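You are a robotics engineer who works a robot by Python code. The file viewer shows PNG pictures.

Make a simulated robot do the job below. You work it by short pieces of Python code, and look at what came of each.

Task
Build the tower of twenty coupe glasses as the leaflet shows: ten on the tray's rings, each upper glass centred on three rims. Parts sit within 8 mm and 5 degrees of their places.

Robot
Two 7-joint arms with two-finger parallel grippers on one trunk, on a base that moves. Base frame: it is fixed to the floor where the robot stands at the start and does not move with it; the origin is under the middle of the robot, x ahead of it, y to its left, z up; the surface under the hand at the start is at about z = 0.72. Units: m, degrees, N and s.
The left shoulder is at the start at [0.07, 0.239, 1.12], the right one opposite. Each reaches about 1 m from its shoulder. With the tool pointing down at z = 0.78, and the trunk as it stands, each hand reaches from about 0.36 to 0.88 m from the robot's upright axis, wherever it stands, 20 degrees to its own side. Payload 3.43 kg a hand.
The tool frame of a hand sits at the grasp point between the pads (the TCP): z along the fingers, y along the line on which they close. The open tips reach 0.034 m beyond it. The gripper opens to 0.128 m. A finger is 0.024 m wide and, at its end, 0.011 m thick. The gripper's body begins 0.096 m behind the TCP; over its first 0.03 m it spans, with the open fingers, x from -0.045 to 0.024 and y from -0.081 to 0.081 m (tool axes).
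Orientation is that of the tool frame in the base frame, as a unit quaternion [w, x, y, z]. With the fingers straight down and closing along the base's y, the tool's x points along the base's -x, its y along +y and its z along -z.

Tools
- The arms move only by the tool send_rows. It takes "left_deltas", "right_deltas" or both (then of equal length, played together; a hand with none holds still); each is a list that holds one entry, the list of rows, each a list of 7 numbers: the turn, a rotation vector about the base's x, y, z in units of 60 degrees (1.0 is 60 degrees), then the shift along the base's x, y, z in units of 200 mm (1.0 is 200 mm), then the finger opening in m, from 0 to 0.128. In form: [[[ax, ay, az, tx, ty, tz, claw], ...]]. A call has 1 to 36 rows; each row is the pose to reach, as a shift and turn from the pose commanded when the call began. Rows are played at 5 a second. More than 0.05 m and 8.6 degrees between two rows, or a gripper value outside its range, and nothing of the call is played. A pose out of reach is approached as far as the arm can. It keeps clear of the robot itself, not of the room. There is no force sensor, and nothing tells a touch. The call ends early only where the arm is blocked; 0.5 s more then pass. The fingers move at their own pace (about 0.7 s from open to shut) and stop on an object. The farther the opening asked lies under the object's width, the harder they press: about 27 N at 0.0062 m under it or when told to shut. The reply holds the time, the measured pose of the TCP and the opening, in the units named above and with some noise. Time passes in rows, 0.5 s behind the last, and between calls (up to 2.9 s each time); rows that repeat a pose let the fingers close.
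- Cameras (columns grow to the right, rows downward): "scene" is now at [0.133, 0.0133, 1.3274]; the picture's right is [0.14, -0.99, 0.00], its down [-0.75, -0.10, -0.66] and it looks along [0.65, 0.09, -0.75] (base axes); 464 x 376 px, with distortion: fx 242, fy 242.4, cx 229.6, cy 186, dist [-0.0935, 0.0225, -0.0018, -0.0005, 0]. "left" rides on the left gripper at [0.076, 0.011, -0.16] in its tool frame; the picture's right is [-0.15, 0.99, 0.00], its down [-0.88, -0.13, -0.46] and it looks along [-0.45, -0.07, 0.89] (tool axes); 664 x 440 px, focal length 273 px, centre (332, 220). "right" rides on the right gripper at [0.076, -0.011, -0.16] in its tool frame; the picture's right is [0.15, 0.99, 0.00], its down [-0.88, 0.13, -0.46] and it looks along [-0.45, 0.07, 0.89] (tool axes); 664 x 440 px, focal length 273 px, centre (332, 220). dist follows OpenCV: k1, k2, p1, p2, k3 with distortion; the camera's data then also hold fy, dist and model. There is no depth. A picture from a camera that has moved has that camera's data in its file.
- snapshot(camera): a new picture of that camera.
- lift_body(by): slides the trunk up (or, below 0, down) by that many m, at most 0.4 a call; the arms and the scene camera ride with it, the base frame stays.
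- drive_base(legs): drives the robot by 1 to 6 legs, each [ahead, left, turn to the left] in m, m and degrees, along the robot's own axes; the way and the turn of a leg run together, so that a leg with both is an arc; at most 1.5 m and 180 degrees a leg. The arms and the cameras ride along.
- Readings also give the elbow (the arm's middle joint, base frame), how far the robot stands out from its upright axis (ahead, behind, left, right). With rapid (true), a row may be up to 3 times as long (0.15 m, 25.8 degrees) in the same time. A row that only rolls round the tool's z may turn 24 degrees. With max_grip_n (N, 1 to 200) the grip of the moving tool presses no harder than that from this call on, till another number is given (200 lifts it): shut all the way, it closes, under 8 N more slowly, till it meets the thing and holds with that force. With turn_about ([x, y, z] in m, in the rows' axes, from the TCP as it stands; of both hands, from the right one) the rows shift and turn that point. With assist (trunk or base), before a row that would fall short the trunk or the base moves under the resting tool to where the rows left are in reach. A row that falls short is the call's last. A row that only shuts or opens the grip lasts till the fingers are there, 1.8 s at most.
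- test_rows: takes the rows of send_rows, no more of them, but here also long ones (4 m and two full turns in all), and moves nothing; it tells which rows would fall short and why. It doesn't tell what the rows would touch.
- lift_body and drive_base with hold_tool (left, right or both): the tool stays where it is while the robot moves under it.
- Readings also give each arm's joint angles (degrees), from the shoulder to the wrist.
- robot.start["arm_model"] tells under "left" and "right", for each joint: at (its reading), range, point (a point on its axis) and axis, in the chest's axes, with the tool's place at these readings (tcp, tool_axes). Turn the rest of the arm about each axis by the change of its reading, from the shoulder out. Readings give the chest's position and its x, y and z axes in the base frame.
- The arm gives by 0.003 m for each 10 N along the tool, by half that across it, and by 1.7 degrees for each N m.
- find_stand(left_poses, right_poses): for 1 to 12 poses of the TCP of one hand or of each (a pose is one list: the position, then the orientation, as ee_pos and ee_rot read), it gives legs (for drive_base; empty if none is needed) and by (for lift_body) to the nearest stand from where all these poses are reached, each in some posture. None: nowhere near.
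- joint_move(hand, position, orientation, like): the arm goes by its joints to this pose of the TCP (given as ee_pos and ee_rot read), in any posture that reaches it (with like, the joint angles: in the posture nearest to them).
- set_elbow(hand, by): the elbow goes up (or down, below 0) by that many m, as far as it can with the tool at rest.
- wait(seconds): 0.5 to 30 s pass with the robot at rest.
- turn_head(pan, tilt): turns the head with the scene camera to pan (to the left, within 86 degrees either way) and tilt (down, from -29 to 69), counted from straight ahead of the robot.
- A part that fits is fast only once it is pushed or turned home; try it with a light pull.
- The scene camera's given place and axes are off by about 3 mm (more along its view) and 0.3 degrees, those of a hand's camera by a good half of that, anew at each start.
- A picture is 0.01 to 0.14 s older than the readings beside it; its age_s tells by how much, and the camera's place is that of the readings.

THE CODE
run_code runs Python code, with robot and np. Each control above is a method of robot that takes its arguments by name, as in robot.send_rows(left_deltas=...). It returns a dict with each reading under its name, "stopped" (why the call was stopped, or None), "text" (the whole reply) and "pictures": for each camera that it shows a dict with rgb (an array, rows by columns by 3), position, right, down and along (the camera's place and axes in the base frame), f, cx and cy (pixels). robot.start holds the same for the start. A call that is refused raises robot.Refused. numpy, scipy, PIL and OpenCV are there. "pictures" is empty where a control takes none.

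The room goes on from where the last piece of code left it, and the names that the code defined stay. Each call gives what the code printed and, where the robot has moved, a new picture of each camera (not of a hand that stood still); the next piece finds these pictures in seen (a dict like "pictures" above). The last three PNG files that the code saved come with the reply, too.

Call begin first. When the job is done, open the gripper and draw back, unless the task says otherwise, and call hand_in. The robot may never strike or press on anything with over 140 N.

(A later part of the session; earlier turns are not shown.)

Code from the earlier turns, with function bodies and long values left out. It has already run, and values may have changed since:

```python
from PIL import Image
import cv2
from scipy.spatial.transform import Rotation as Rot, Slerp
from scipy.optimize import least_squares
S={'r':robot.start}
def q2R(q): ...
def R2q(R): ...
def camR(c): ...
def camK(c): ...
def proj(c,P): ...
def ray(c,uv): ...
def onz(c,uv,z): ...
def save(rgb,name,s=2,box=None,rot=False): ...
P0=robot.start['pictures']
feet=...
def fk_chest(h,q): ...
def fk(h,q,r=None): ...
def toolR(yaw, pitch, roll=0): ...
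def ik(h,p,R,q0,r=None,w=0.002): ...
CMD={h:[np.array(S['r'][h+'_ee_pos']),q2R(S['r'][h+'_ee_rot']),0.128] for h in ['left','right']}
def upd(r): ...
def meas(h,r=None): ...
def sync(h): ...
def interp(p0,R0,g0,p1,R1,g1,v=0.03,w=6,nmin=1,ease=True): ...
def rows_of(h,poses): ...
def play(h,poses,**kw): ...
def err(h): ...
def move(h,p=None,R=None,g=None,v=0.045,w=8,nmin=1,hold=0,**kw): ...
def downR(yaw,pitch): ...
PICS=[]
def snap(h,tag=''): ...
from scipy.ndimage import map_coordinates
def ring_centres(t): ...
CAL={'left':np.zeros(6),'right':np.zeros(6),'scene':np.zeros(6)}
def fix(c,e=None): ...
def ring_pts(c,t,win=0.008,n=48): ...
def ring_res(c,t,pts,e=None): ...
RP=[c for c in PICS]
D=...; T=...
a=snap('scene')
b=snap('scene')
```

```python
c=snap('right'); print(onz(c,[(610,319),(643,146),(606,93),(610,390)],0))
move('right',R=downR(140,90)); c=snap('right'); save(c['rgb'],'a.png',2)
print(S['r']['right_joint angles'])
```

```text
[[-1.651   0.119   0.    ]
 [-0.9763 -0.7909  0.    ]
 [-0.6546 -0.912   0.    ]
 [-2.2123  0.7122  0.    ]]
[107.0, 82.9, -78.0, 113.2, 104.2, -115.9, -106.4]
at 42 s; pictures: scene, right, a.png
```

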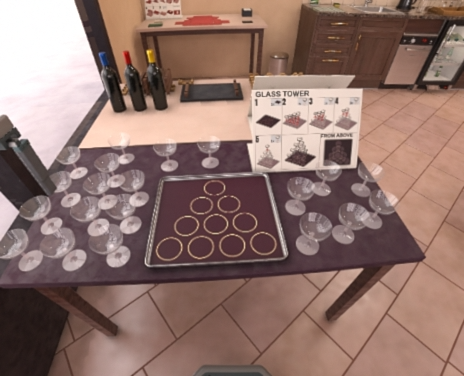

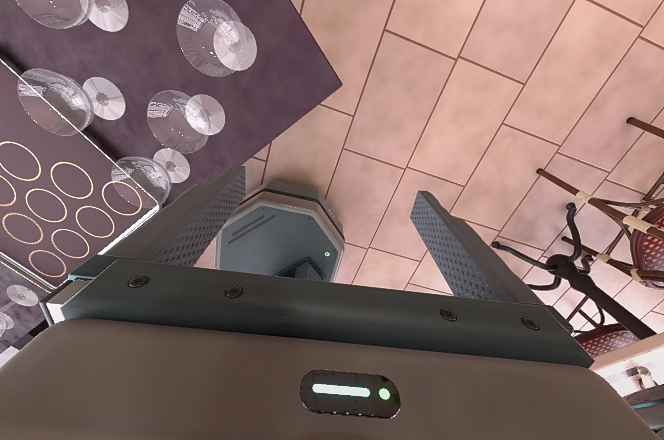

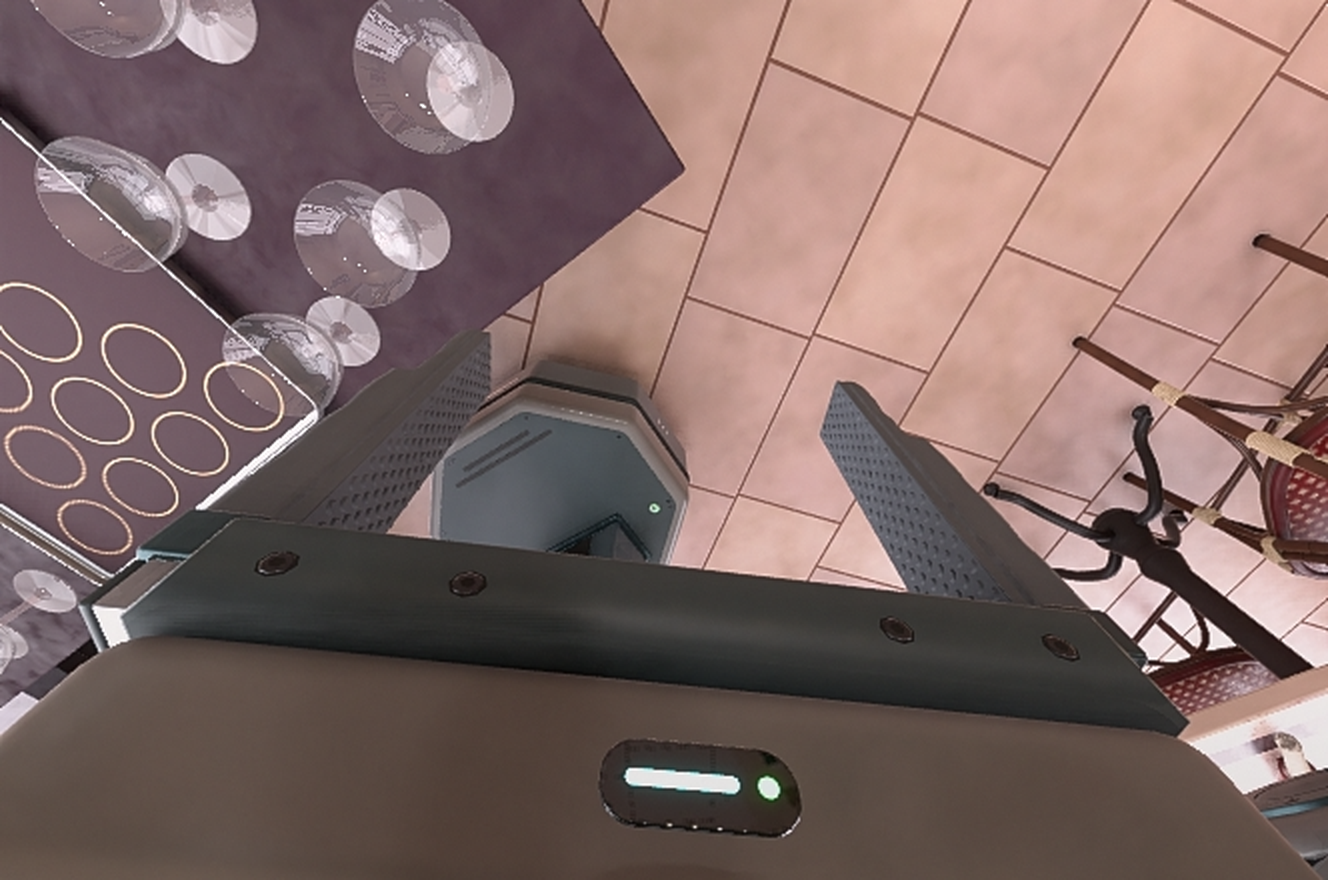

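```python
move('right',[0.55,-0.35,1.08],downR(0,90),v=0.05,w=8.5)
LP=[]
for p,yaw,pitch,tag in [([0.60,0.45,1.0],0,90,'lg'),([0.72,0.44,1.0],0,85,'lg'),([0.84,0.40,1.0],0,75,'lg'),([0.84,0.2,1.0],0,70,'lg'),([0.62,0.08,0.97],0,90,'ring'),([0.62,0.08,0.93],-35,85,'ring'),([0.62,0.08,0.95],35,85,'ring'),([0.60,0.08,0.97],0,65,'ring'),([0.64,0.06,0.90],0,90,'ring'),([0.64,0.06,1.0],-70,90,'ring')]:
    move('left',p,downR(yaw,pitch),hold=4); c=snap('left',tag); LP.append(c); print(err('left'),S['r']['left_elbow'])
save(LP[0]['rgb'],'a.png',2,rot=True);save(LP[1]['rgb'],'b.png',2,rot=True);save(LP[2]['rgb'],'c.png',2,rot=True)
```

```text
(array([-1.6, -1.7, -0.2]), array([-0.1146,  0.1146, -0.    ])) [0.3068, 0.5966, 1.1436]
(array([-0.7, -2.3,  1.3]), array([-0.1145, -0.1583, -0.005 ])) [0.3848, 0.5344, 1.1468]
(array([-0.8, -2.7,  0.3]), array([-0.1974, -0.0605, -0.2572])) [0.445, 0.447, 1.1597]
(array([-1.4, -0.8,  2.3]), array([ 0.2058, -0.0359,  0.1526])) [0.4749, 0.3785, 1.1509]
(array([-1. , -0.9,  1.5]), array([-0.1146,  0.    ,  0.1146])) [0.4777, 0.3741, 1.1097]
(array([-1. , -2.9,  0.9]), array([-0.1787,  0.1242, -0.2104])) [0.4659, 0.3974, 1.118]
(array([ 0. , -2.5,  2.9]), array([0.4001, 0.1992, 0.0762])) [0.4789, 0.3785, 1.1443]
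(array([ 0.2, -3. ,  1.4]), array([-0.0248,  0.0419,  0.1119])) [0.4635, 0.4148, 1.1641]
(array([-4. , -1.9,  2.2]), array([ 0.1146, -0.3438,  0.1146])) [0.4786, 0.3597, 1.1208]
(array([-0.7, -2.2,  1.1]), array([-0.0281,  0.1596, -0.0497])) [0.4799, 0.3532, 1.1797]
at 74 s; pictures: scene, right, left, a.png, b.png, c.png
```

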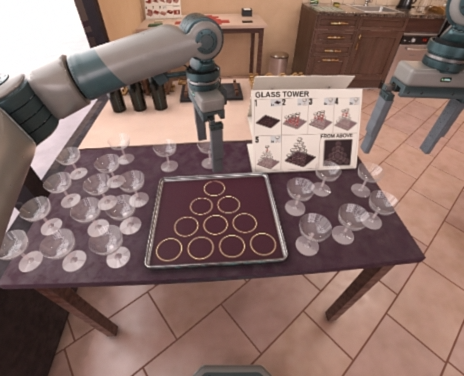

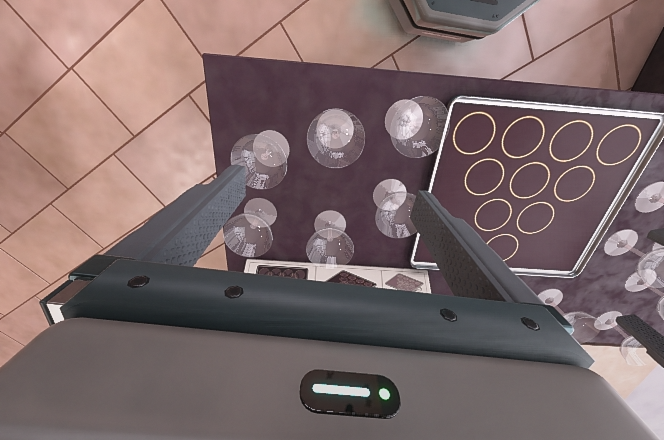

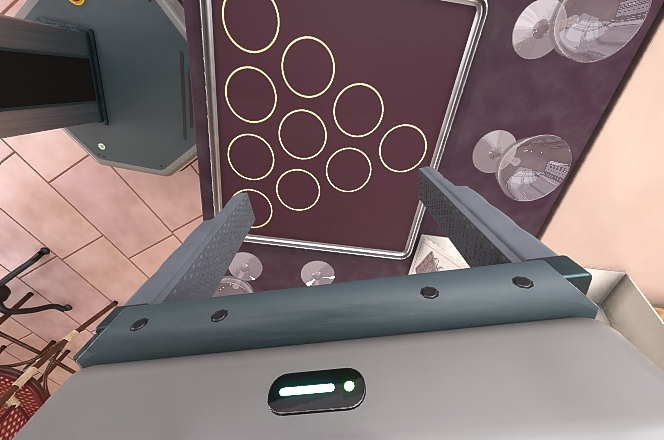

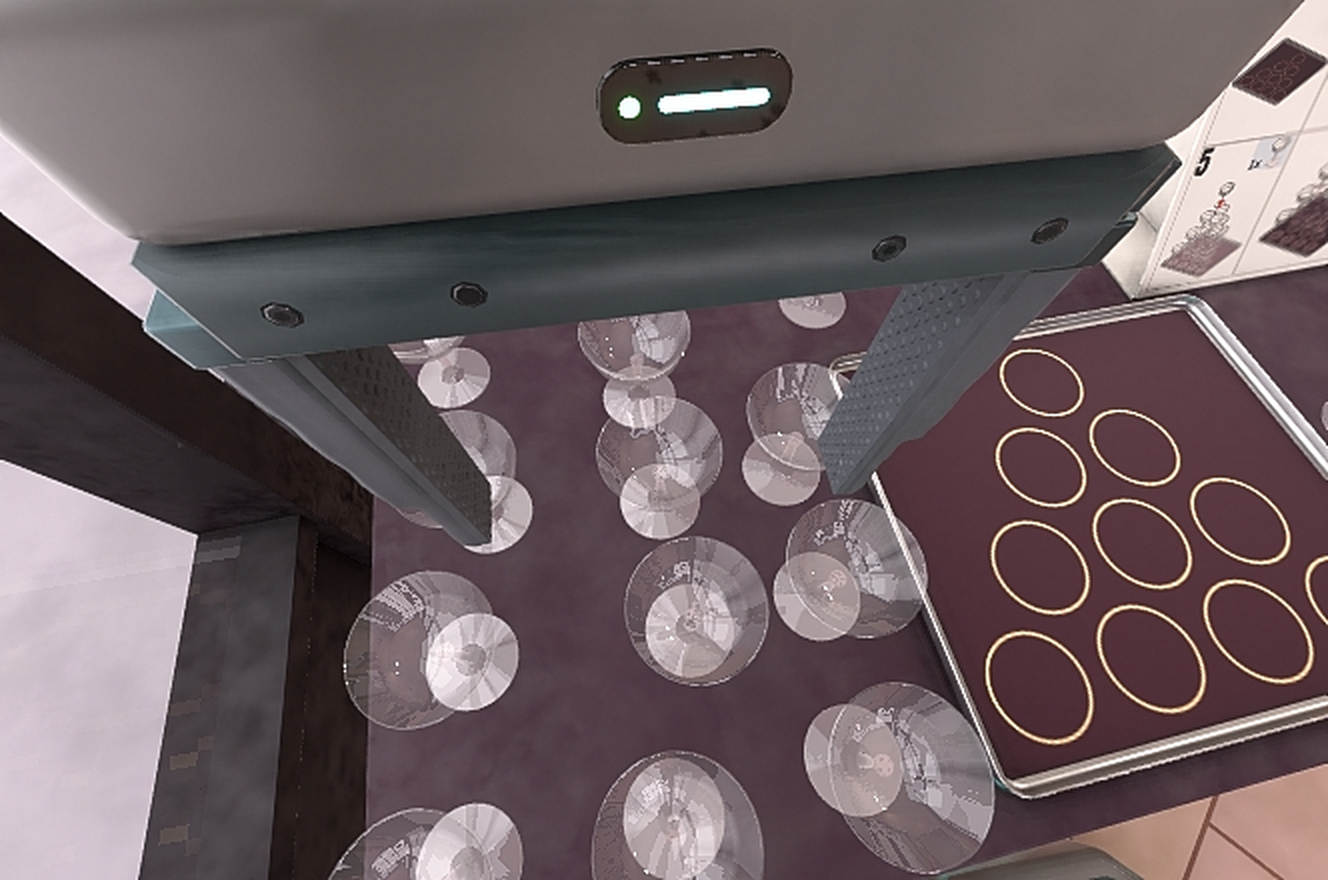

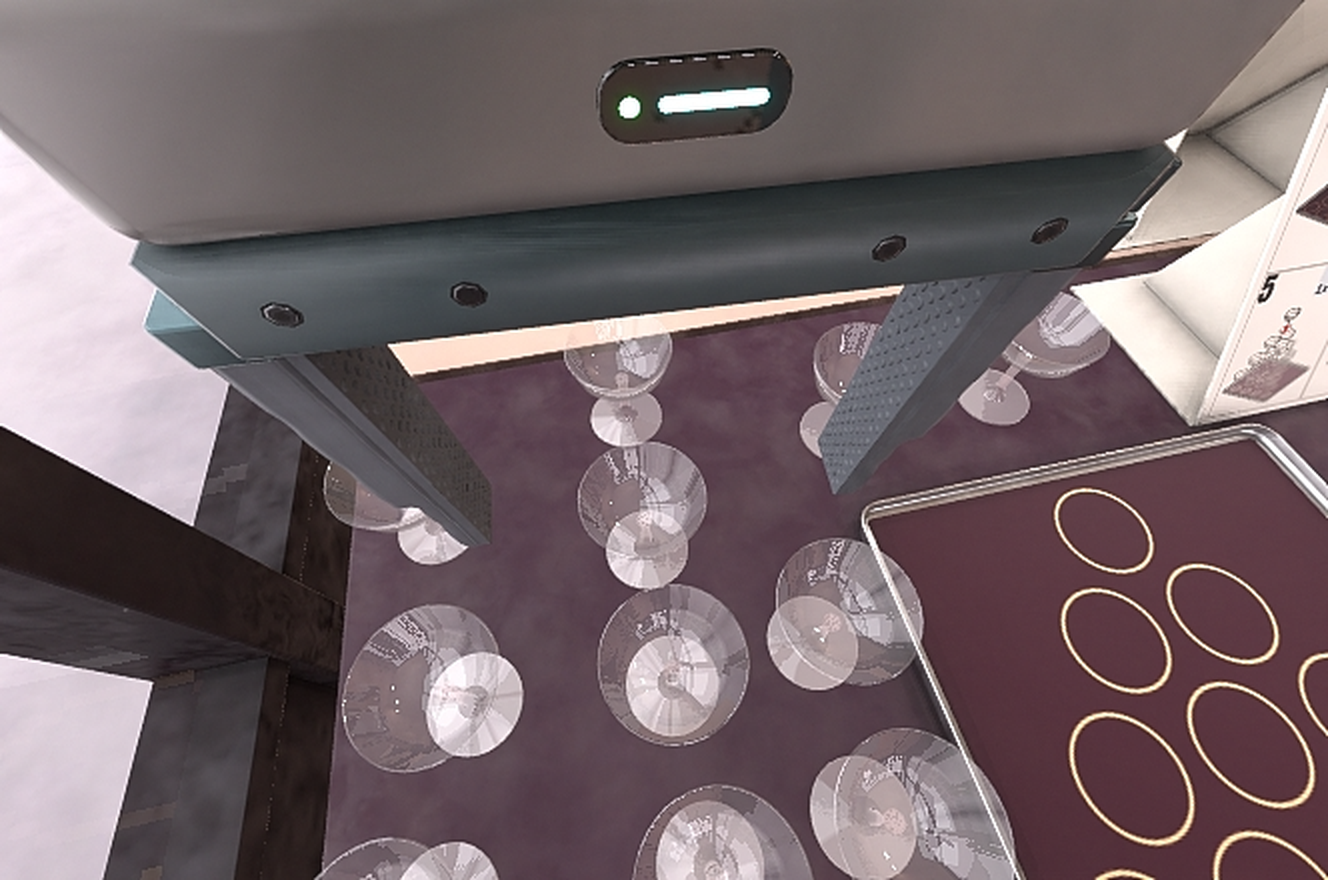

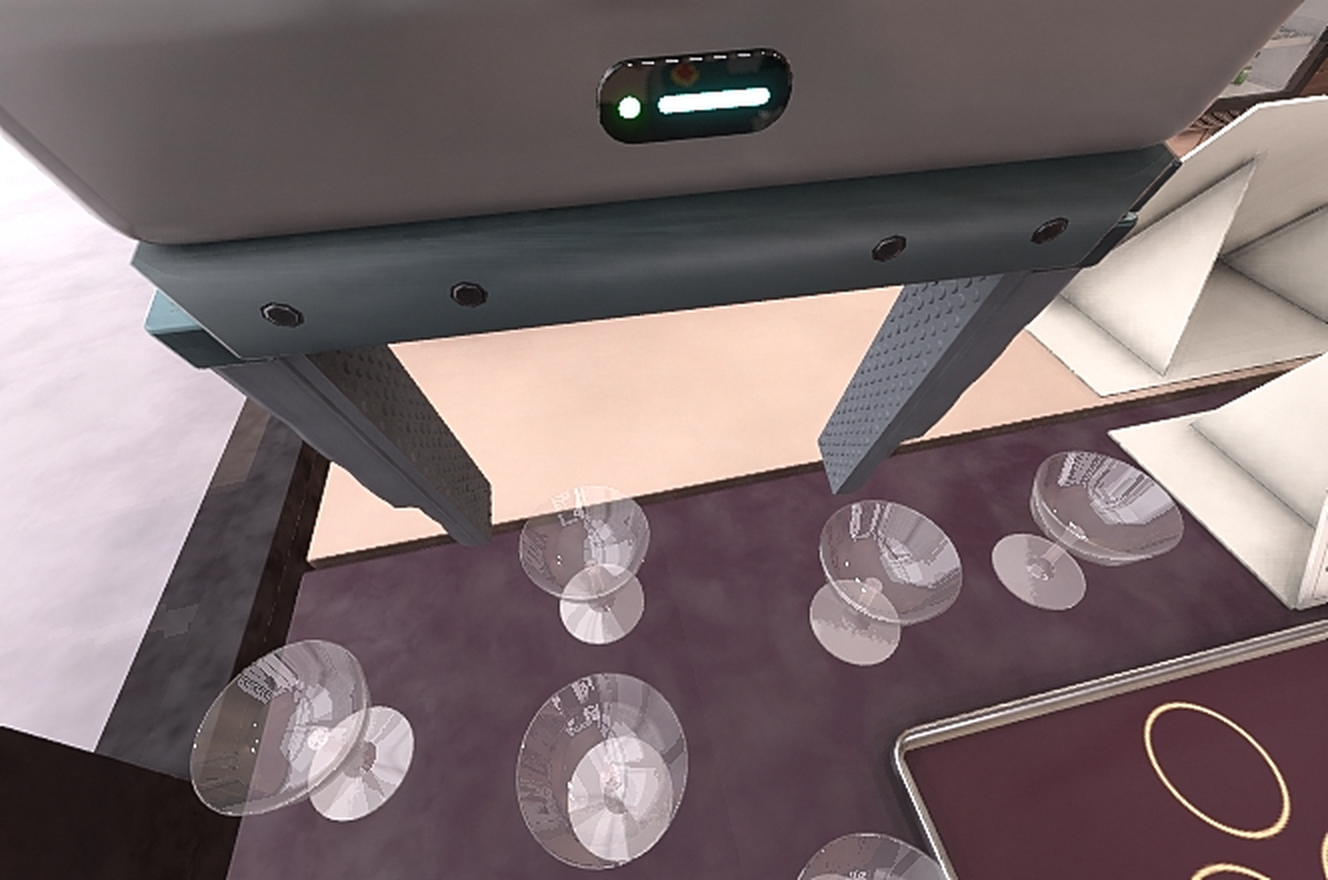

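```python
RP=[c for c in PICS if c['tag'] in('ring','rg','lg')]
for it in range(3):
    D=[ring_pts(c,T) for c in RP]
    RD=[(c,d) for c,d in zip(RP,D) if len(d)>60]
    def f(x): return np.concatenate([ring_res(c,x[:6],d,x[6:12] if c['h']=='right' else x[12:]) for c,d in RD]+[x[6:9]/0.004,x[9:12]/0.008,x[12:15]/0.004,x[15:]/0.008])
    s=least_squares(f,np.r_[T,CAL['right'],CAL['left']],loss='soft_l1',f_scale=0.5,x_scale=0.001)
    T=s.x[:6]; CAL['right']=s.x[6:12]; CAL['left']=s.x[12:]
print(T)
for h in ['right','left']: print(CAL[h][:3]*1000,np.degrees(CAL[h][3:]))
for c,d in RD:
    s=least_squares(lambda x:ring_res(c,np.r_[x[:4],T[4:]],d),T[:4],loss='soft_l1',f_scale=0.5,x_scale=0.001); print(c['h'],len(d),(s.x-T[:4])*1000,np.std(s.fun).round(2))
def gripmask(c):
    m=np.ones((440,664),np.uint8)
    if c['h']=='right': poly=[(0,440),(0,330),(35,290),(90,255),(190,183),(240,158),(252,170),(250,205),(200,265),(460,292),(405,222),(412,185),(432,187),(525,275),(585,320),(664,400),(664,440)]
    else: poly=[(0,440),(0,420),(65,360),(90,315),(150,270),(235,187),(252,187),(260,222),(215,293),(462,262),(414,200),(414,162),(440,165),(560,250),(595,270),(605,315),(664,345),(664,440)]
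    cv2.fillPoly(m,[np.array(poly)],0); return m
def circ(C,r,n=72):
    a=np.arange(n)*2*np.pi/n; return np.array(C)+np.c_[r*np.cos(a),r*np.sin(a),0*a]
def edge_pts(c,C,r,win=0.006,n=72,thr=12,mask=True):
    cc=fix(c); g=cv2.GaussianBlur(c['rgb'].astype(np.float32).mean(2),(0,0),0.6); M=gripmask(c) if mask else np.ones(g.shape)
    out=[]
    if (np.array(C)-cc['position'])@cc['along']<0.06: return np.zeros((0,2))
    for a in np.arange(n)*2*np.pi/n:
        rr=r+np.linspace(-win,win,49); uv=proj(cc,np.array(C)+np.c_[rr*np.cos(a),rr*np.sin(a),0*rr])
        if uv.min()<1 or uv[:,0].max()>g.shape[1]-2 or uv[:,1].max()>g.shape[0]-2: continue
        if not M[uv[:,1].astype(int),uv[:,0].astype(int)].all(): continue
        v=map_coordinates(g,[uv[:,1],uv[:,0]],order=3,prefilter=False); step=np.linalg.norm(uv[1]-uv[0])
        dv=-np.gradient(v)/step; i=dv.argmax()
        if dv[i]<thr or i<2 or i>46: continue
        out.append(uv[i])
    return np.array(out).reshape(-1,2)
c=P0['scene']; G=onz(c,feet,0.722)[:,:2]+[0.004,0.006]
GP=[c for c in PICS if c['tag'] in('ring','rg','lg')]
ZF,RF=0.723,0.034
for it,win in enumerate([0.012,0.008,0.004,0.003]):
    E=[[edge_pts(c,[*g,ZF],RF,win) for c in GP] for g in G]
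    CC=[fix(c) for c in GP]
    def f(x):
        o=[]
        for k in range(20):
            for cc,e in zip(CC,E[k]):
                if len(e)>25: o.append((np.linalg.norm(onz(cc,e,x[40])[:,:2]-x[2*k:2*k+2],axis=1)-x[41])*1000)
        return np.concatenate(o+[(x[:40]-G.ravel())*10])
    s=least_squares(f,np.r_[G.ravel(),ZF,RF],loss='cauchy',f_scale=0.7,x_scale=0.001,max_nfev=15)
    G=s.x[:40].reshape(20,2); ZF,RF=s.x[40:]; print(ZF,RF,np.median(abs(s.fun)))
for k in range(20): print(k,G[k],sum(len(e)>25 for e in E[k]))
```

```text
[0.5919 0.0526 0.7239 0.0695 0.0921 0.0364]
[ 2.0009 -1.1329  0.3092] [ 0.4149 -0.0346  0.0216]
[ 0.4558 -1.8846 -1.6886] [0.0494 0.0103 0.209 ]
right 378 [ 0.1072  0.68   -0.687   3.537 ] 0.2
right 480 [-0.3244 -0.0967  0.0742 -0.3748] 0.17
right 431 [ 0.6778 -0.2383 -0.1002 -0.9774] 0.21
right 410 [0.9328 0.2736 0.6428 1.034 ] 0.14
right 303 [-0.6398 -0.1627  0.6881  1.0536] 0.17
right 414 [ 0.1176  0.1218 -0.2738  0.6188] 0.18
right 442 [-0.0717 -0.3328 -0.1358 -0.4969] 0.15
left 438 [-0.0435  0.3981 -0.3024 -3.4488] 0.22
left 267 [-0.0607 -0.9783  1.5596 -3.1192] 0.19
left 469 [ 0.0599  0.2539 -0.0687 -0.3483] 0.14
left 439 [-1.2951  0.3798 -0.4814  0.5122] 0.14
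left 418 [-0.3171  0.175  -0.5466  0.2835] 0.17
left 317 [ 0.2191  0.0076  0.2008 -0.4976] 0.18
left 423 [0.5005 0.1094 0.4679 0.8902] 0.17
left 442 [-0.3717 -0.2351  0.8323 -0.7266] 0.15
0.7201909950143098 0.03434558768627113 0.5513528627934666
0.7201382364852772 0.03433906982161293 0.594227696214214
0.7201172211404859 0.03433005239619872 0.5030346753203443
0.7201065537293568 0.034324340631586805 0.4985907994486602
0 [0.4552 0.5961] 2
1 [0.4612 0.4604] 4
2 [0.4771 0.3307] 5
3 [0.5797 0.5963] 2
4 [0.5781 0.4305] 9
5 [0.5893 0.3264] 10
6 [0.6943 0.5804] 3
7 [0.6859 0.4382] 8
8 [0.7001 0.3281] 13
9 [0.8384 0.6168] 8
10 [0.7922 0.4432] 9
11 [0.9279 0.4451] 6
12 [0.8807 0.2513] 8
13 [0.8987 0.0876] 9
14 [ 0.6631 -0.2128] 11
15 [ 0.5182 -0.2224] 9
16 [ 0.5525 -0.3427] 6
17 [ 0.6054 -0.4564] 3
18 [ 0.7494 -0.324 ] 7
19 [ 0.7426 -0.4732] 6
at 74 s; pictures: none, as the robot has not moved
```

```python
def score_circ(c,C,r,n=72):
    cc=fix(c)
    if 'gx' not in c:
        g=cv2.GaussianBlur(c['rgb'].astype(np.float32).mean(2),(0,0),0.7); c['g']=g; c['gx']=1; c['M']=gripmask(c)
    if (np.array(C)-cc['position'])@cc['along']<0.06: return 0,0
    a=proj(cc,circ(C,r,n)); b=proj(cc,circ(C,r+0.002,n)); d=b-a; d/=np.linalg.norm(d,axis=1)[:,None]
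    ok=(a.min(1)>3)&(a[:,0]<660)&(a[:,1]<436); a=a[ok]; d=d[ok]
    ok=c['M'][a[:,1].astype(int),a[:,0].astype(int)]>0; a=a[ok]; d=d[ok]
    i=a-d*0.7; o=a+d*1.0
    v=map_coordinates(c['g'],[i[:,1],i[:,0]],order=1)-map_coordinates(c['g'],[o[:,1],o[:,0]],order=1)
    return np.clip(v,-20,30).sum(),len(v)
best=[]
for z in np.arange(0.80,0.86,0.003):
    for r in np.arange(0.041,0.048,0.001):
        t=np.array([score_circ(c,[*g,z],r,36) for c in GP[:3]+GP[7:11] for g in G]).sum(0); best.append((t[0]/t[1],z,r))
best.sort(reverse=True); print(np.array(best[:8]))
ZR,RR=best[0][1:]
def overlay(c,circles,name,s=2,box=None,rot=False,pts=None):
    cc=fix(c); im=cv2.resize(c['rgb'],None,fx=s,fy=s,interpolation=cv2.INTER_CUBIC)
    for C,r,col in circles:
        P=circ(C,r,60)
        if ((P-cc['position'])@cc['along']).min()<0.03: continue
        for u in (proj(cc,P)+0.5)*s-0.5:
            if abs(u).max()<1e4: cv2.circle(im,(int(round(u[0])),int(round(u[1]))),1,col,-1)
    if pts is not None:
        for u in (np.array(pts)+0.5)*s-0.5: cv2.circle(im,(int(round(u[0])),int(round(u[1]))),1,(255,255,0),-1)
    if box: im=im[box[1]*s:box[3]*s,box[0]*s:box[2]*s]
    if rot: im=im[::-1,::-1]
    if name: Image.fromarray(np.ascontiguousarray(im)).save(name)
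    return im
cs=[([*g,ZF],RF,(0,255,0)) for g in G]+[([*g,ZR],RR,(0,255,255)) for g in G]
overlay(LP[3],cs,'a.png',3,box=(100,0,600,280),rot=True); overlay(GP[0],cs,'b.png',3,box=(100,0,600,280),rot=True)
```

```text
[[16.6288  0.818   0.044 ]
 [14.238   0.818   0.045 ]
 [12.9275  0.815   0.045 ]
 [12.8905  0.815   0.044 ]
 [11.1511  0.821   0.044 ]
 [10.3997  0.818   0.043 ]
 [ 9.7016  0.815   0.046 ]
 [ 9.6276  0.821   0.043 ]]
at 74 s; pictures: a.png, b.png
```

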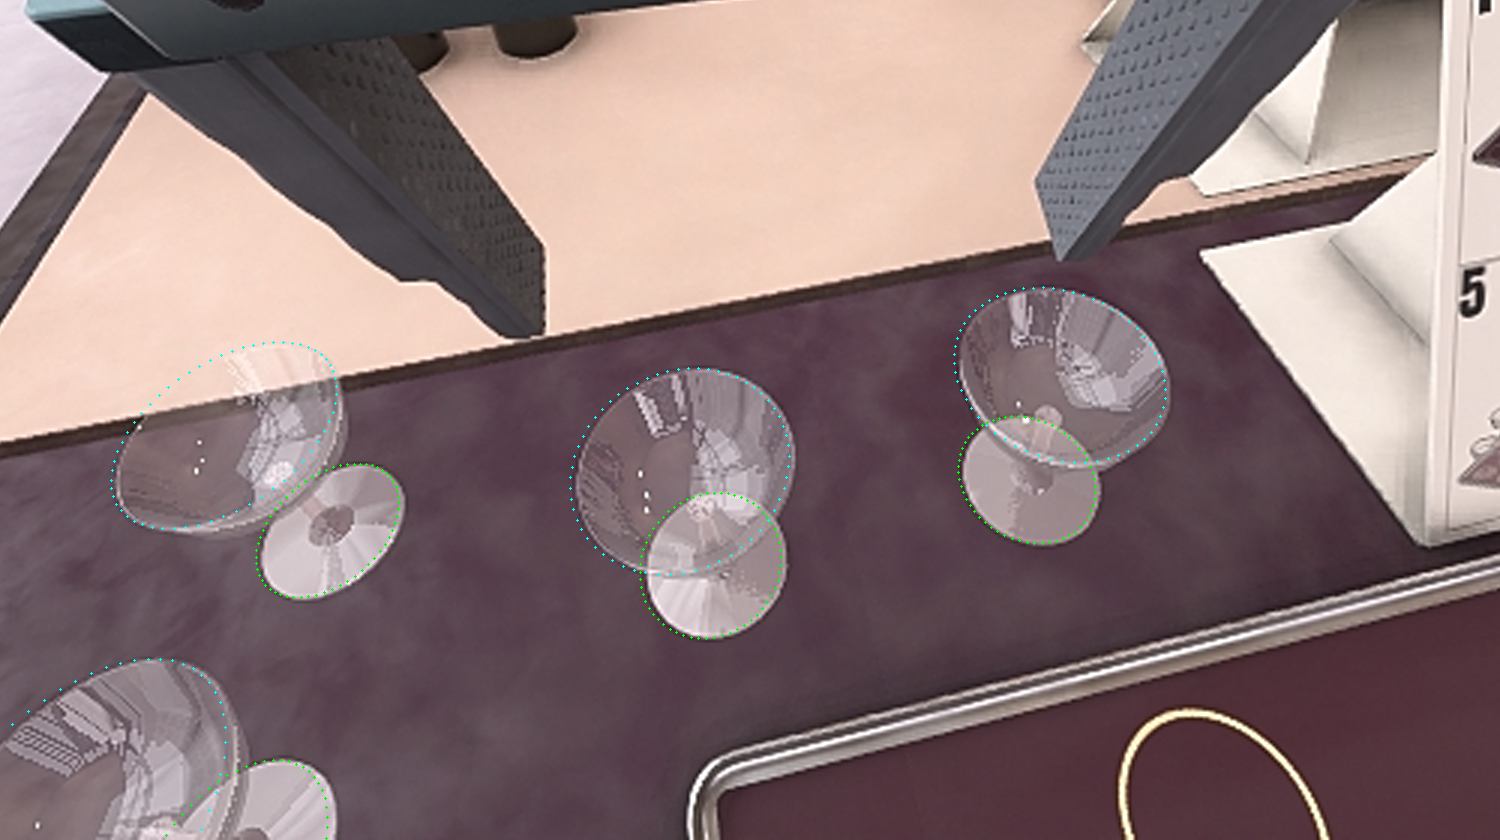

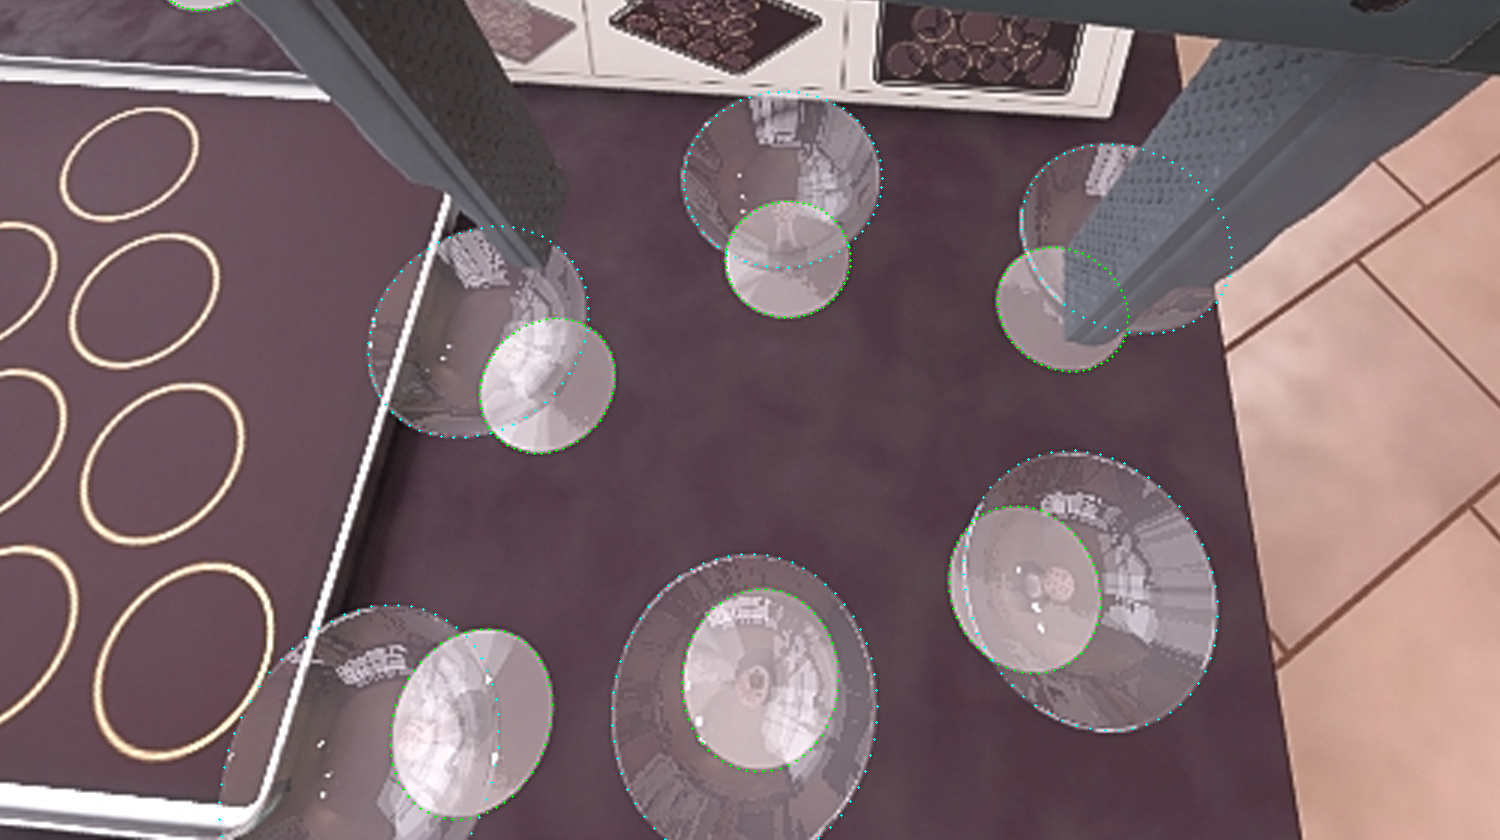

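```python
move('left',[0.62,0.30,1.05],downR(-90,90))
def drive(legs,**kw):
    r=upd(robot.drive_base(legs=legs,**kw)); sync('left'); sync('right')
    print('base',r['robot x, y, heading'],r['stopped']); return r
drive([[-0.2,0,0]])
print(S['r']['text'])
def path(h,wps,v=0.045,w=8):
    p0,R0,g0=CMD[h]; ps=[]
    for wp in wps:
        p,R=np.array(wp[0],float),wp[1]; g=wp[2] if len(wp)>2 else g0
        ps+=interp(p0,R0,g,p,R,g,v,w); p0,R0,g0=p,R,g
    return ps
move('right',[0.45,-0.30,1.05],downR(90,90))
ps=path('right',[([0.55,-0.30,1.02],toolR(0,45))])
print(robot.test_rows(right_deltas=[rows_of('right',ps)])['text'])
```

```text
base [-0.1985, -0.0019, 0.1] None
clock: 79.0
left_ee_pos: [0.4211, 0.2978, 1.0523]
left_ee_rot: [0.001, 0.707, 0.707, -0.001]
left_gripper_width: 0.1281
left_joint angles: [100.9, 46.6, -82.9, 95.3, 99.1, -103.9, -39.7]
left_elbow: [0.1828, 0.5258, 1.2018]
right_ee_pos: [0.3501, -0.3494, 1.0801]
right_ee_rot: [-0.002, 0.0, 1.0, 0.0]
right_gripper_width: 0.128
right_joint angles: [112.7, 57.1, -92.7, 105.7, 106.4, -102.3, 50.1]
right_elbow: [0.1144, -0.5813, 1.24]
trunk travel left (down, up): [-0.619, 0.321]
robot x, y, heading: [-0.1985, -0.0019, 0.1]
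stands out: [0.7, 0.299, 0.606, 0.657]
chest position: [-0.192, 0.0001, 1.1389]
chest axes: [[1.0, 0.0, -0.0045], [0.0, 1.0, 0.0002], [0.0045, -0.0002, 1.0]]
head pan, tilt: [0.0, 45.0]
every row is in reach
at 83 s; pictures: scene, right, left
```

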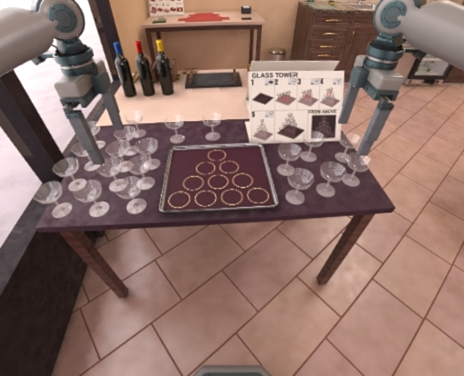

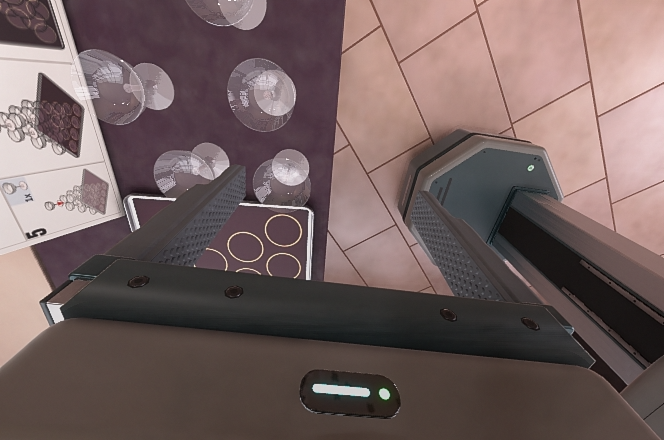

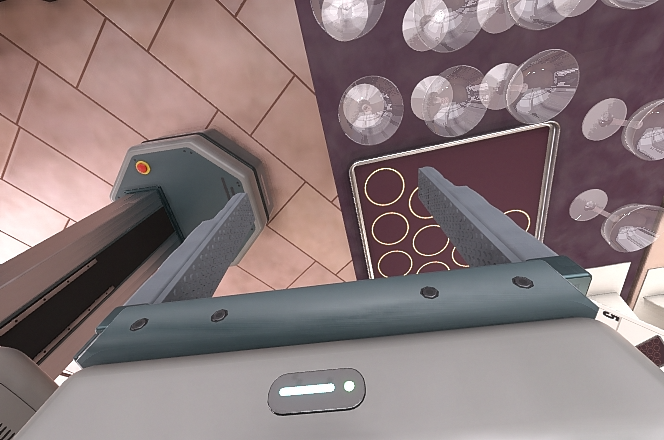

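```python
play('right',ps)
move('right',[0.50,-0.25,1.0],toolR(4,15)); print(S['r']['right_joint angles'],S['r']['right_elbow'],err('right'))
move('left',[0.55,0.30,1.03],toolR(0,45))
move('left',[0.50,0.33,1.0],toolR(4,15)); print(S['r']['text'],err('left'))
```

```text
[85.3, 55.8, -96.7, 127.8, 4.9, -67.7, -88.9] [0.1378, -0.5727, 1.1105] (array([-0.4, -1.3,  0.6]), array([-0.1242,  0.2922,  0.1044]))
clock: 94.9
left_ee_pos: [0.499, 0.3306, 0.9995]
left_ee_rot: [-0.02, 0.793, 0.028, 0.608]
left_gripper_width: 0.1281
left_joint angles: [80.7, 62.3, -91.6, 126.6, 4.5, -68.2, -90.1]
left_elbow: [0.0966, 0.6047, 1.0997]
right_ee_pos: [0.4997, -0.2511, 1.0006]
right_ee_rot: [-0.021, 0.794, 0.029, 0.606]
right_gripper_width: 0.128
right_joint angles: [85.1, 55.8, -96.7, 127.6, 4.7, -67.6, -88.8]
right_elbow: [0.1379, -0.5736, 1.1113]
left joints allow a turn about the tool's z of: [110.0, -360.0]
trunk travel left (down, up): [-0.619, 0.321]
robot x, y, heading: [-0.1984, -0.0019, 0.1]
stands out: [0.739, 0.299, 0.674, 0.647]
chest position: [-0.1946, 0.0002, 1.1352]
chest axes: [[1.0, 0.0, -0.0036], [0.0, 1.0, -0.0002], [0.0036, 0.0002, 1.0]]
head pan, tilt: [0.0, 45.0] (array([-1. ,  0.6, -0.5]), array([-0.1365,  0.0398, -0.0579]))
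at 95 s; pictures: scene, right, left
```

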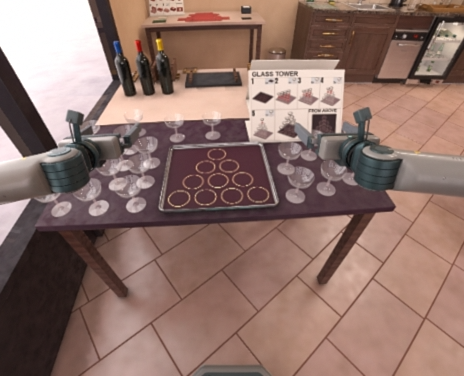

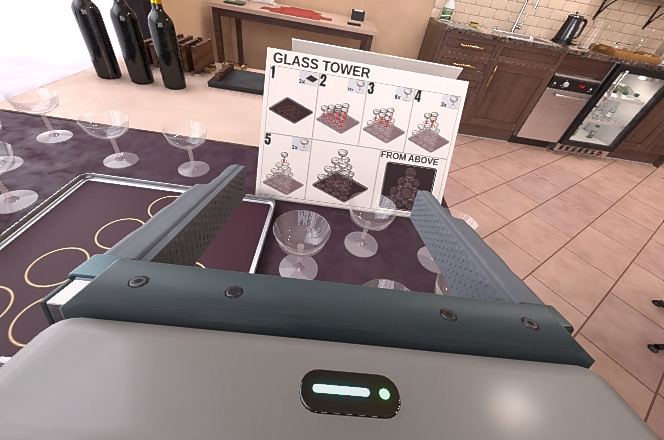

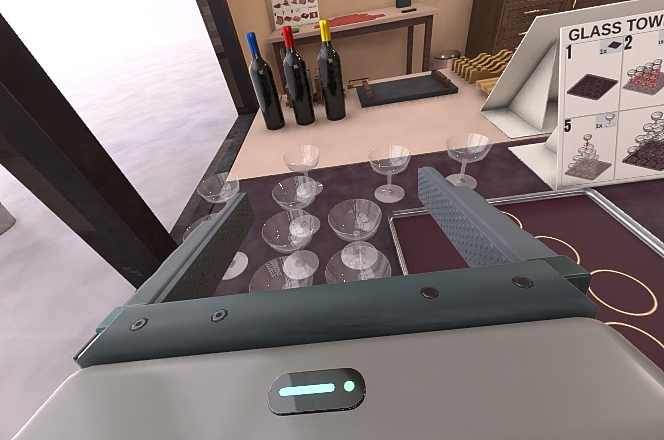

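```python
move('right',[0.36,-0.225,0.90],toolR(4,10))
move('right',[0.36,-0.225,0.74],toolR(4,5),hold=3); c=snap('right','side'); print(S['r']['right_joint angles'],S['r']['right_elbow'],err('right'))
SV=c
cs=[([*g,ZF],RF,(0,255,0)) for g in G]+[([*g,ZR],RR,(0,255,255)) for g in G]
overlay(c,cs,'a.png',4,box=(160,30,510,240))
upd(robot.turn_head(pan=-25,tilt=50)); save(snap('scene')['rgb'],'b.png',3)
```

```text
[48.8, 48.0, -109.9, 119.0, -51.2, -83.4, -66.0] [0.097, -0.5358, 0.9264] (array([ 0.9, -0.3,  1. ]), array([-0.0736,  0.1105, -0.0193]))
at 100 s; pictures: scene, right, a.png, b.png
```

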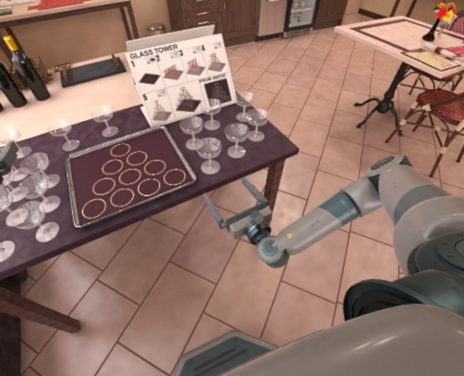

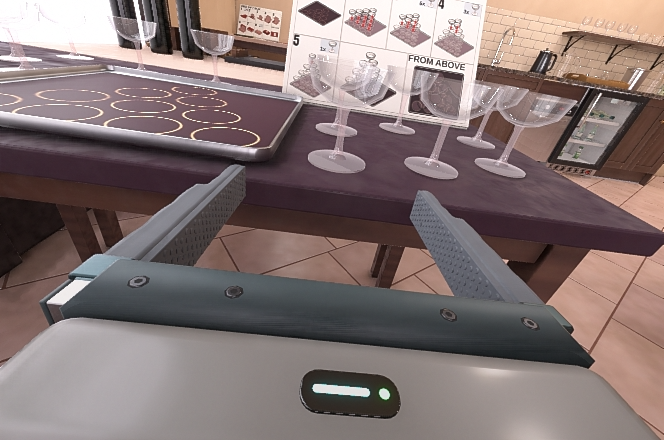

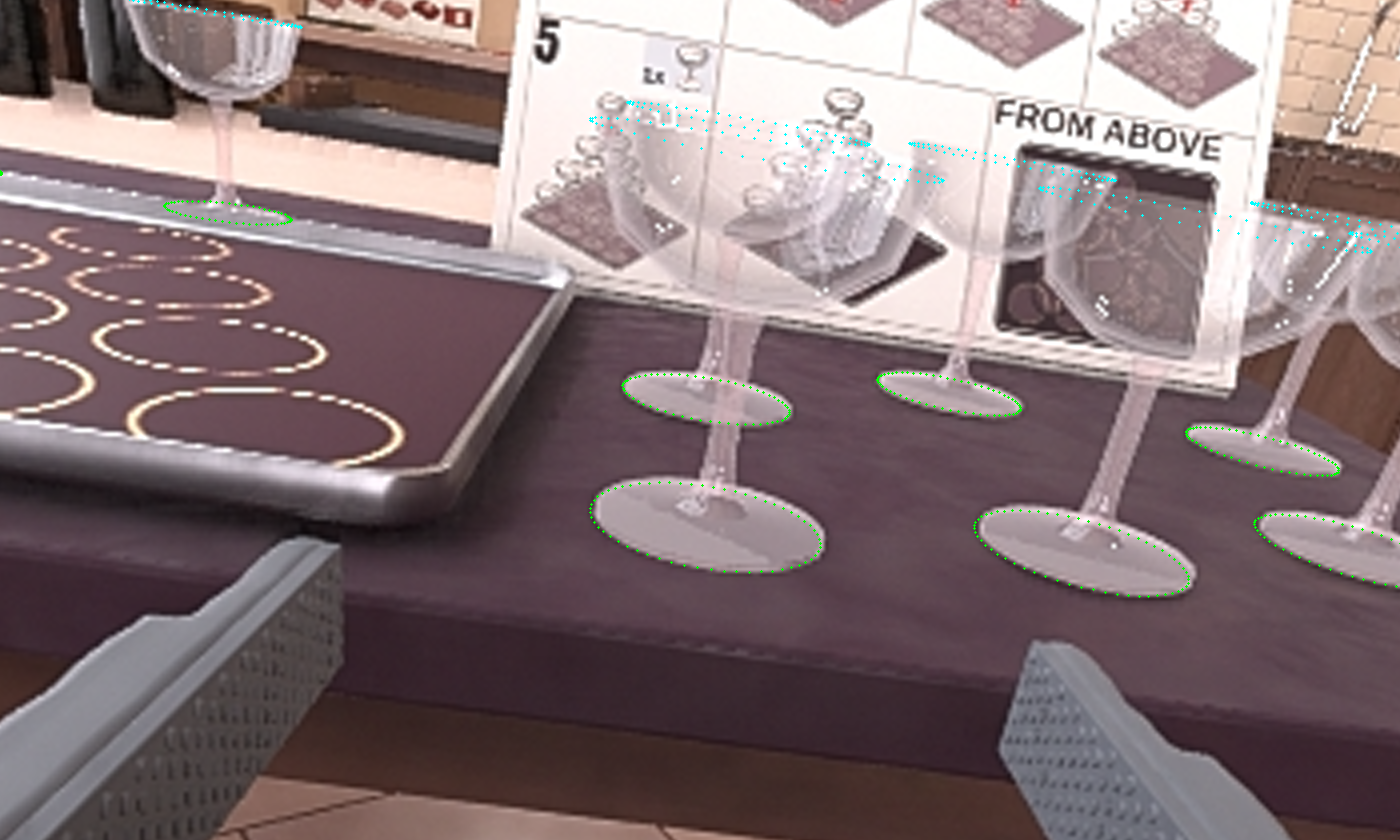

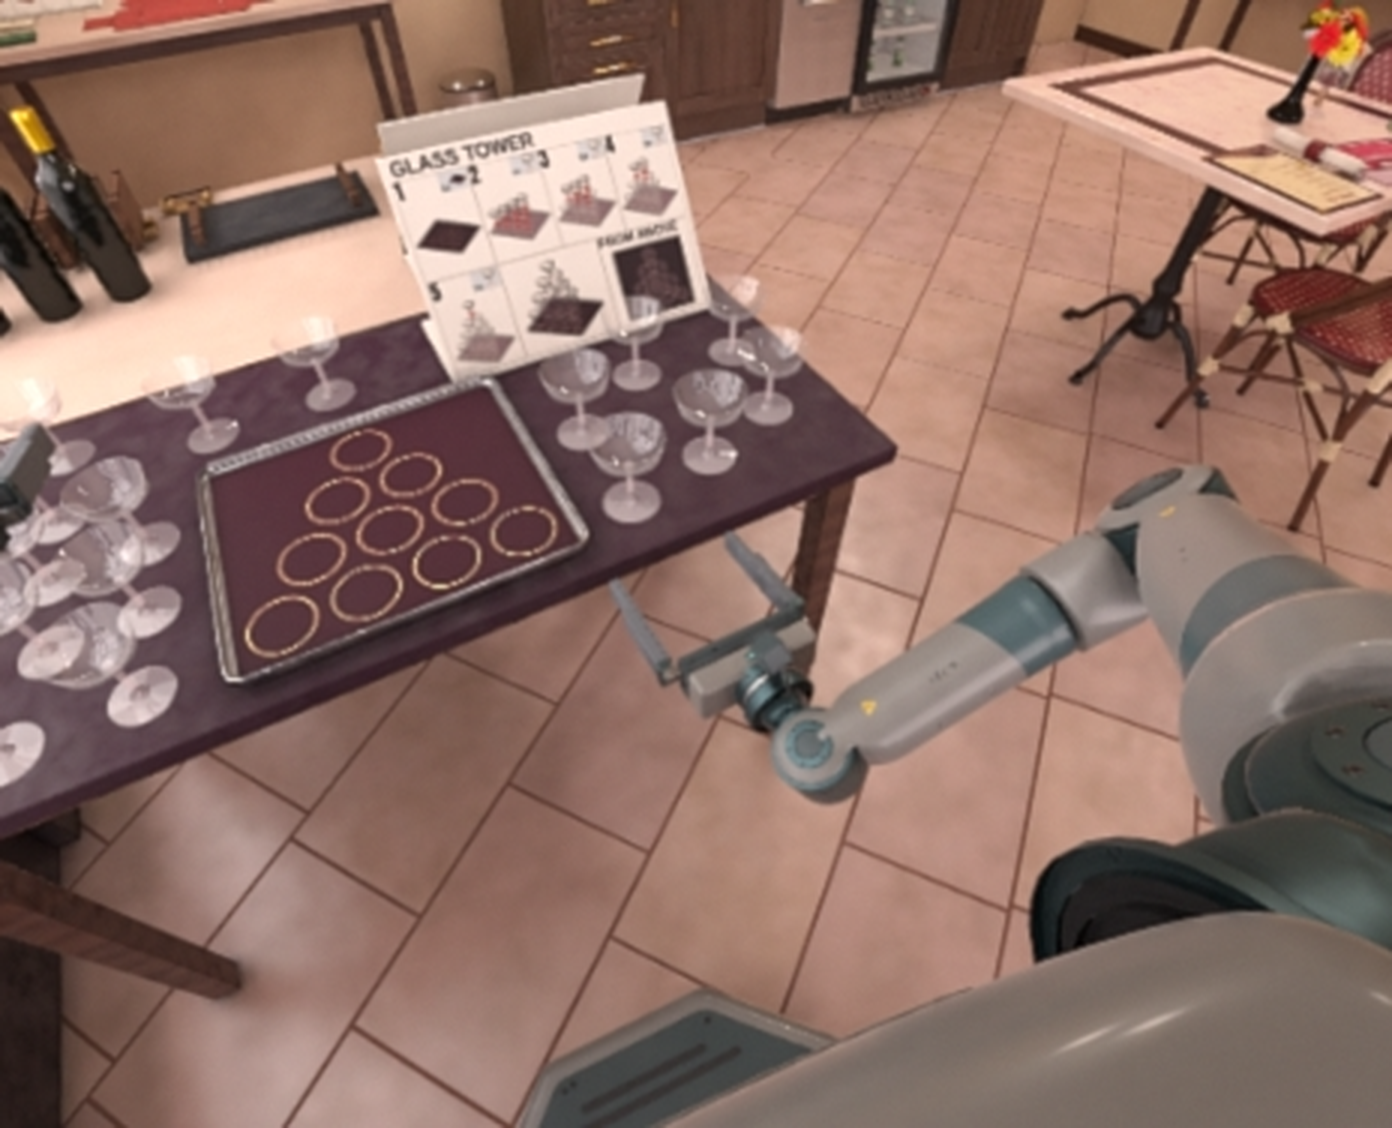

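```python
def rectify(c,O,U,V,ur,vr,px=6,grid=10):
    cc=fix(c); u=np.arange(ur[0]*px,ur[1]*px)/px; v=np.arange(vr[1]*px,vr[0]*px,-1)/px
    uu,vv=np.meshgrid(u,v); P=np.array(O)+uu.reshape(-1,1)*np.array(U)/1000+vv.reshape(-1,1)*np.array(V)/1000
    uv=proj(cc,P).reshape(*uu.shape,2).astype(np.float32)
    im=cv2.remap(c['rgb'],uv[...,0],uv[...,1],cv2.INTER_CUBIC)
    if grid:
        for a in range(int(np.ceil(ur[0]/grid))*grid,ur[1],grid):
            for b in range(int(np.ceil(vr[0]/grid))*grid,vr[1]+1,grid):
                cv2.circle(im,(int((a-ur[0])*px),int((vr[1]-b)*px)),1,(0,255,0) if a and b else (255,0,0),-1)
        for b in range(int(np.ceil(vr[0]/grid))*grid,vr[1]+1,grid): cv2.putText(im,str(b),(0,int((vr[1]-b)*px)+4),0,0.4,(0,255,255),1)
    return im
def sideview(c,g,z0=0.72,ur=(-55,55),vr=(-10,110),px=6):
    d=np.array([*g,0])-np.r_[fix(c)['position'][:2],0]; d/=np.linalg.norm(d)
    return rectify(c,[*g,z0],[d[1],-d[0],0],[0,0,1],ur,vr,px)
Image.fromarray(np.hstack([sideview(SV,G[16]),sideview(SV,G[17])])).save('a.png')
move('right',[0.36,-0.225,0.95],toolR(4,10))
move('right',[0.55,-0.12,0.98],toolR(0,0))
ps=path('left',[([0.43,0.12,0.97],toolR(-75,-8))])
print(robot.test_rows(left_deltas=[rows_of('left',ps)])['text'])
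```

```text
every row is in reach
at 104 s; pictures: scene, right, a.png
```

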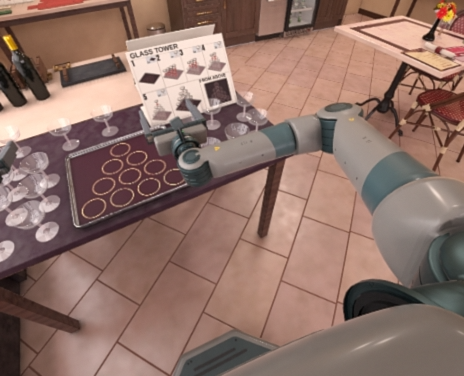

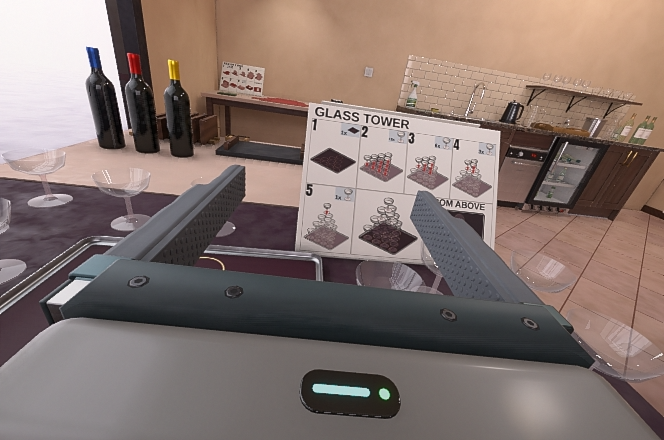

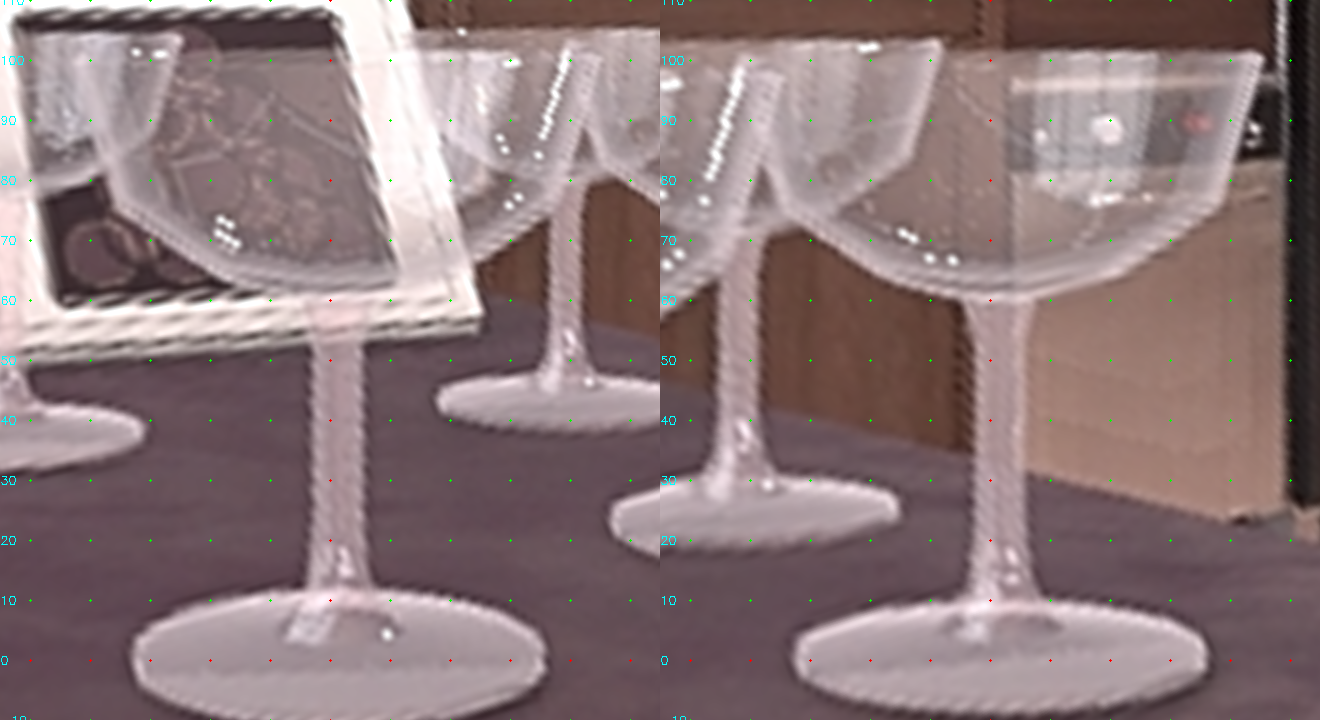

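```python
play('left',ps+[ps[-1]]*3); c=snap('left')
p,R=meas('right')
im=rectify(c,p,R[:,2],R[:,0],(-320,60),(-100,130),px=3,grid=20); Image.fromarray(im).save('a.png')
print(fix(c)['position'],p,S['r']['left_elbow'])
```

```text
[0.3749 0.2816 1.0248] [ 0.5526 -0.1211  0.9502] [0.0786, 0.5075, 0.8759]
at 108 s; pictures: scene, left, a.png
```

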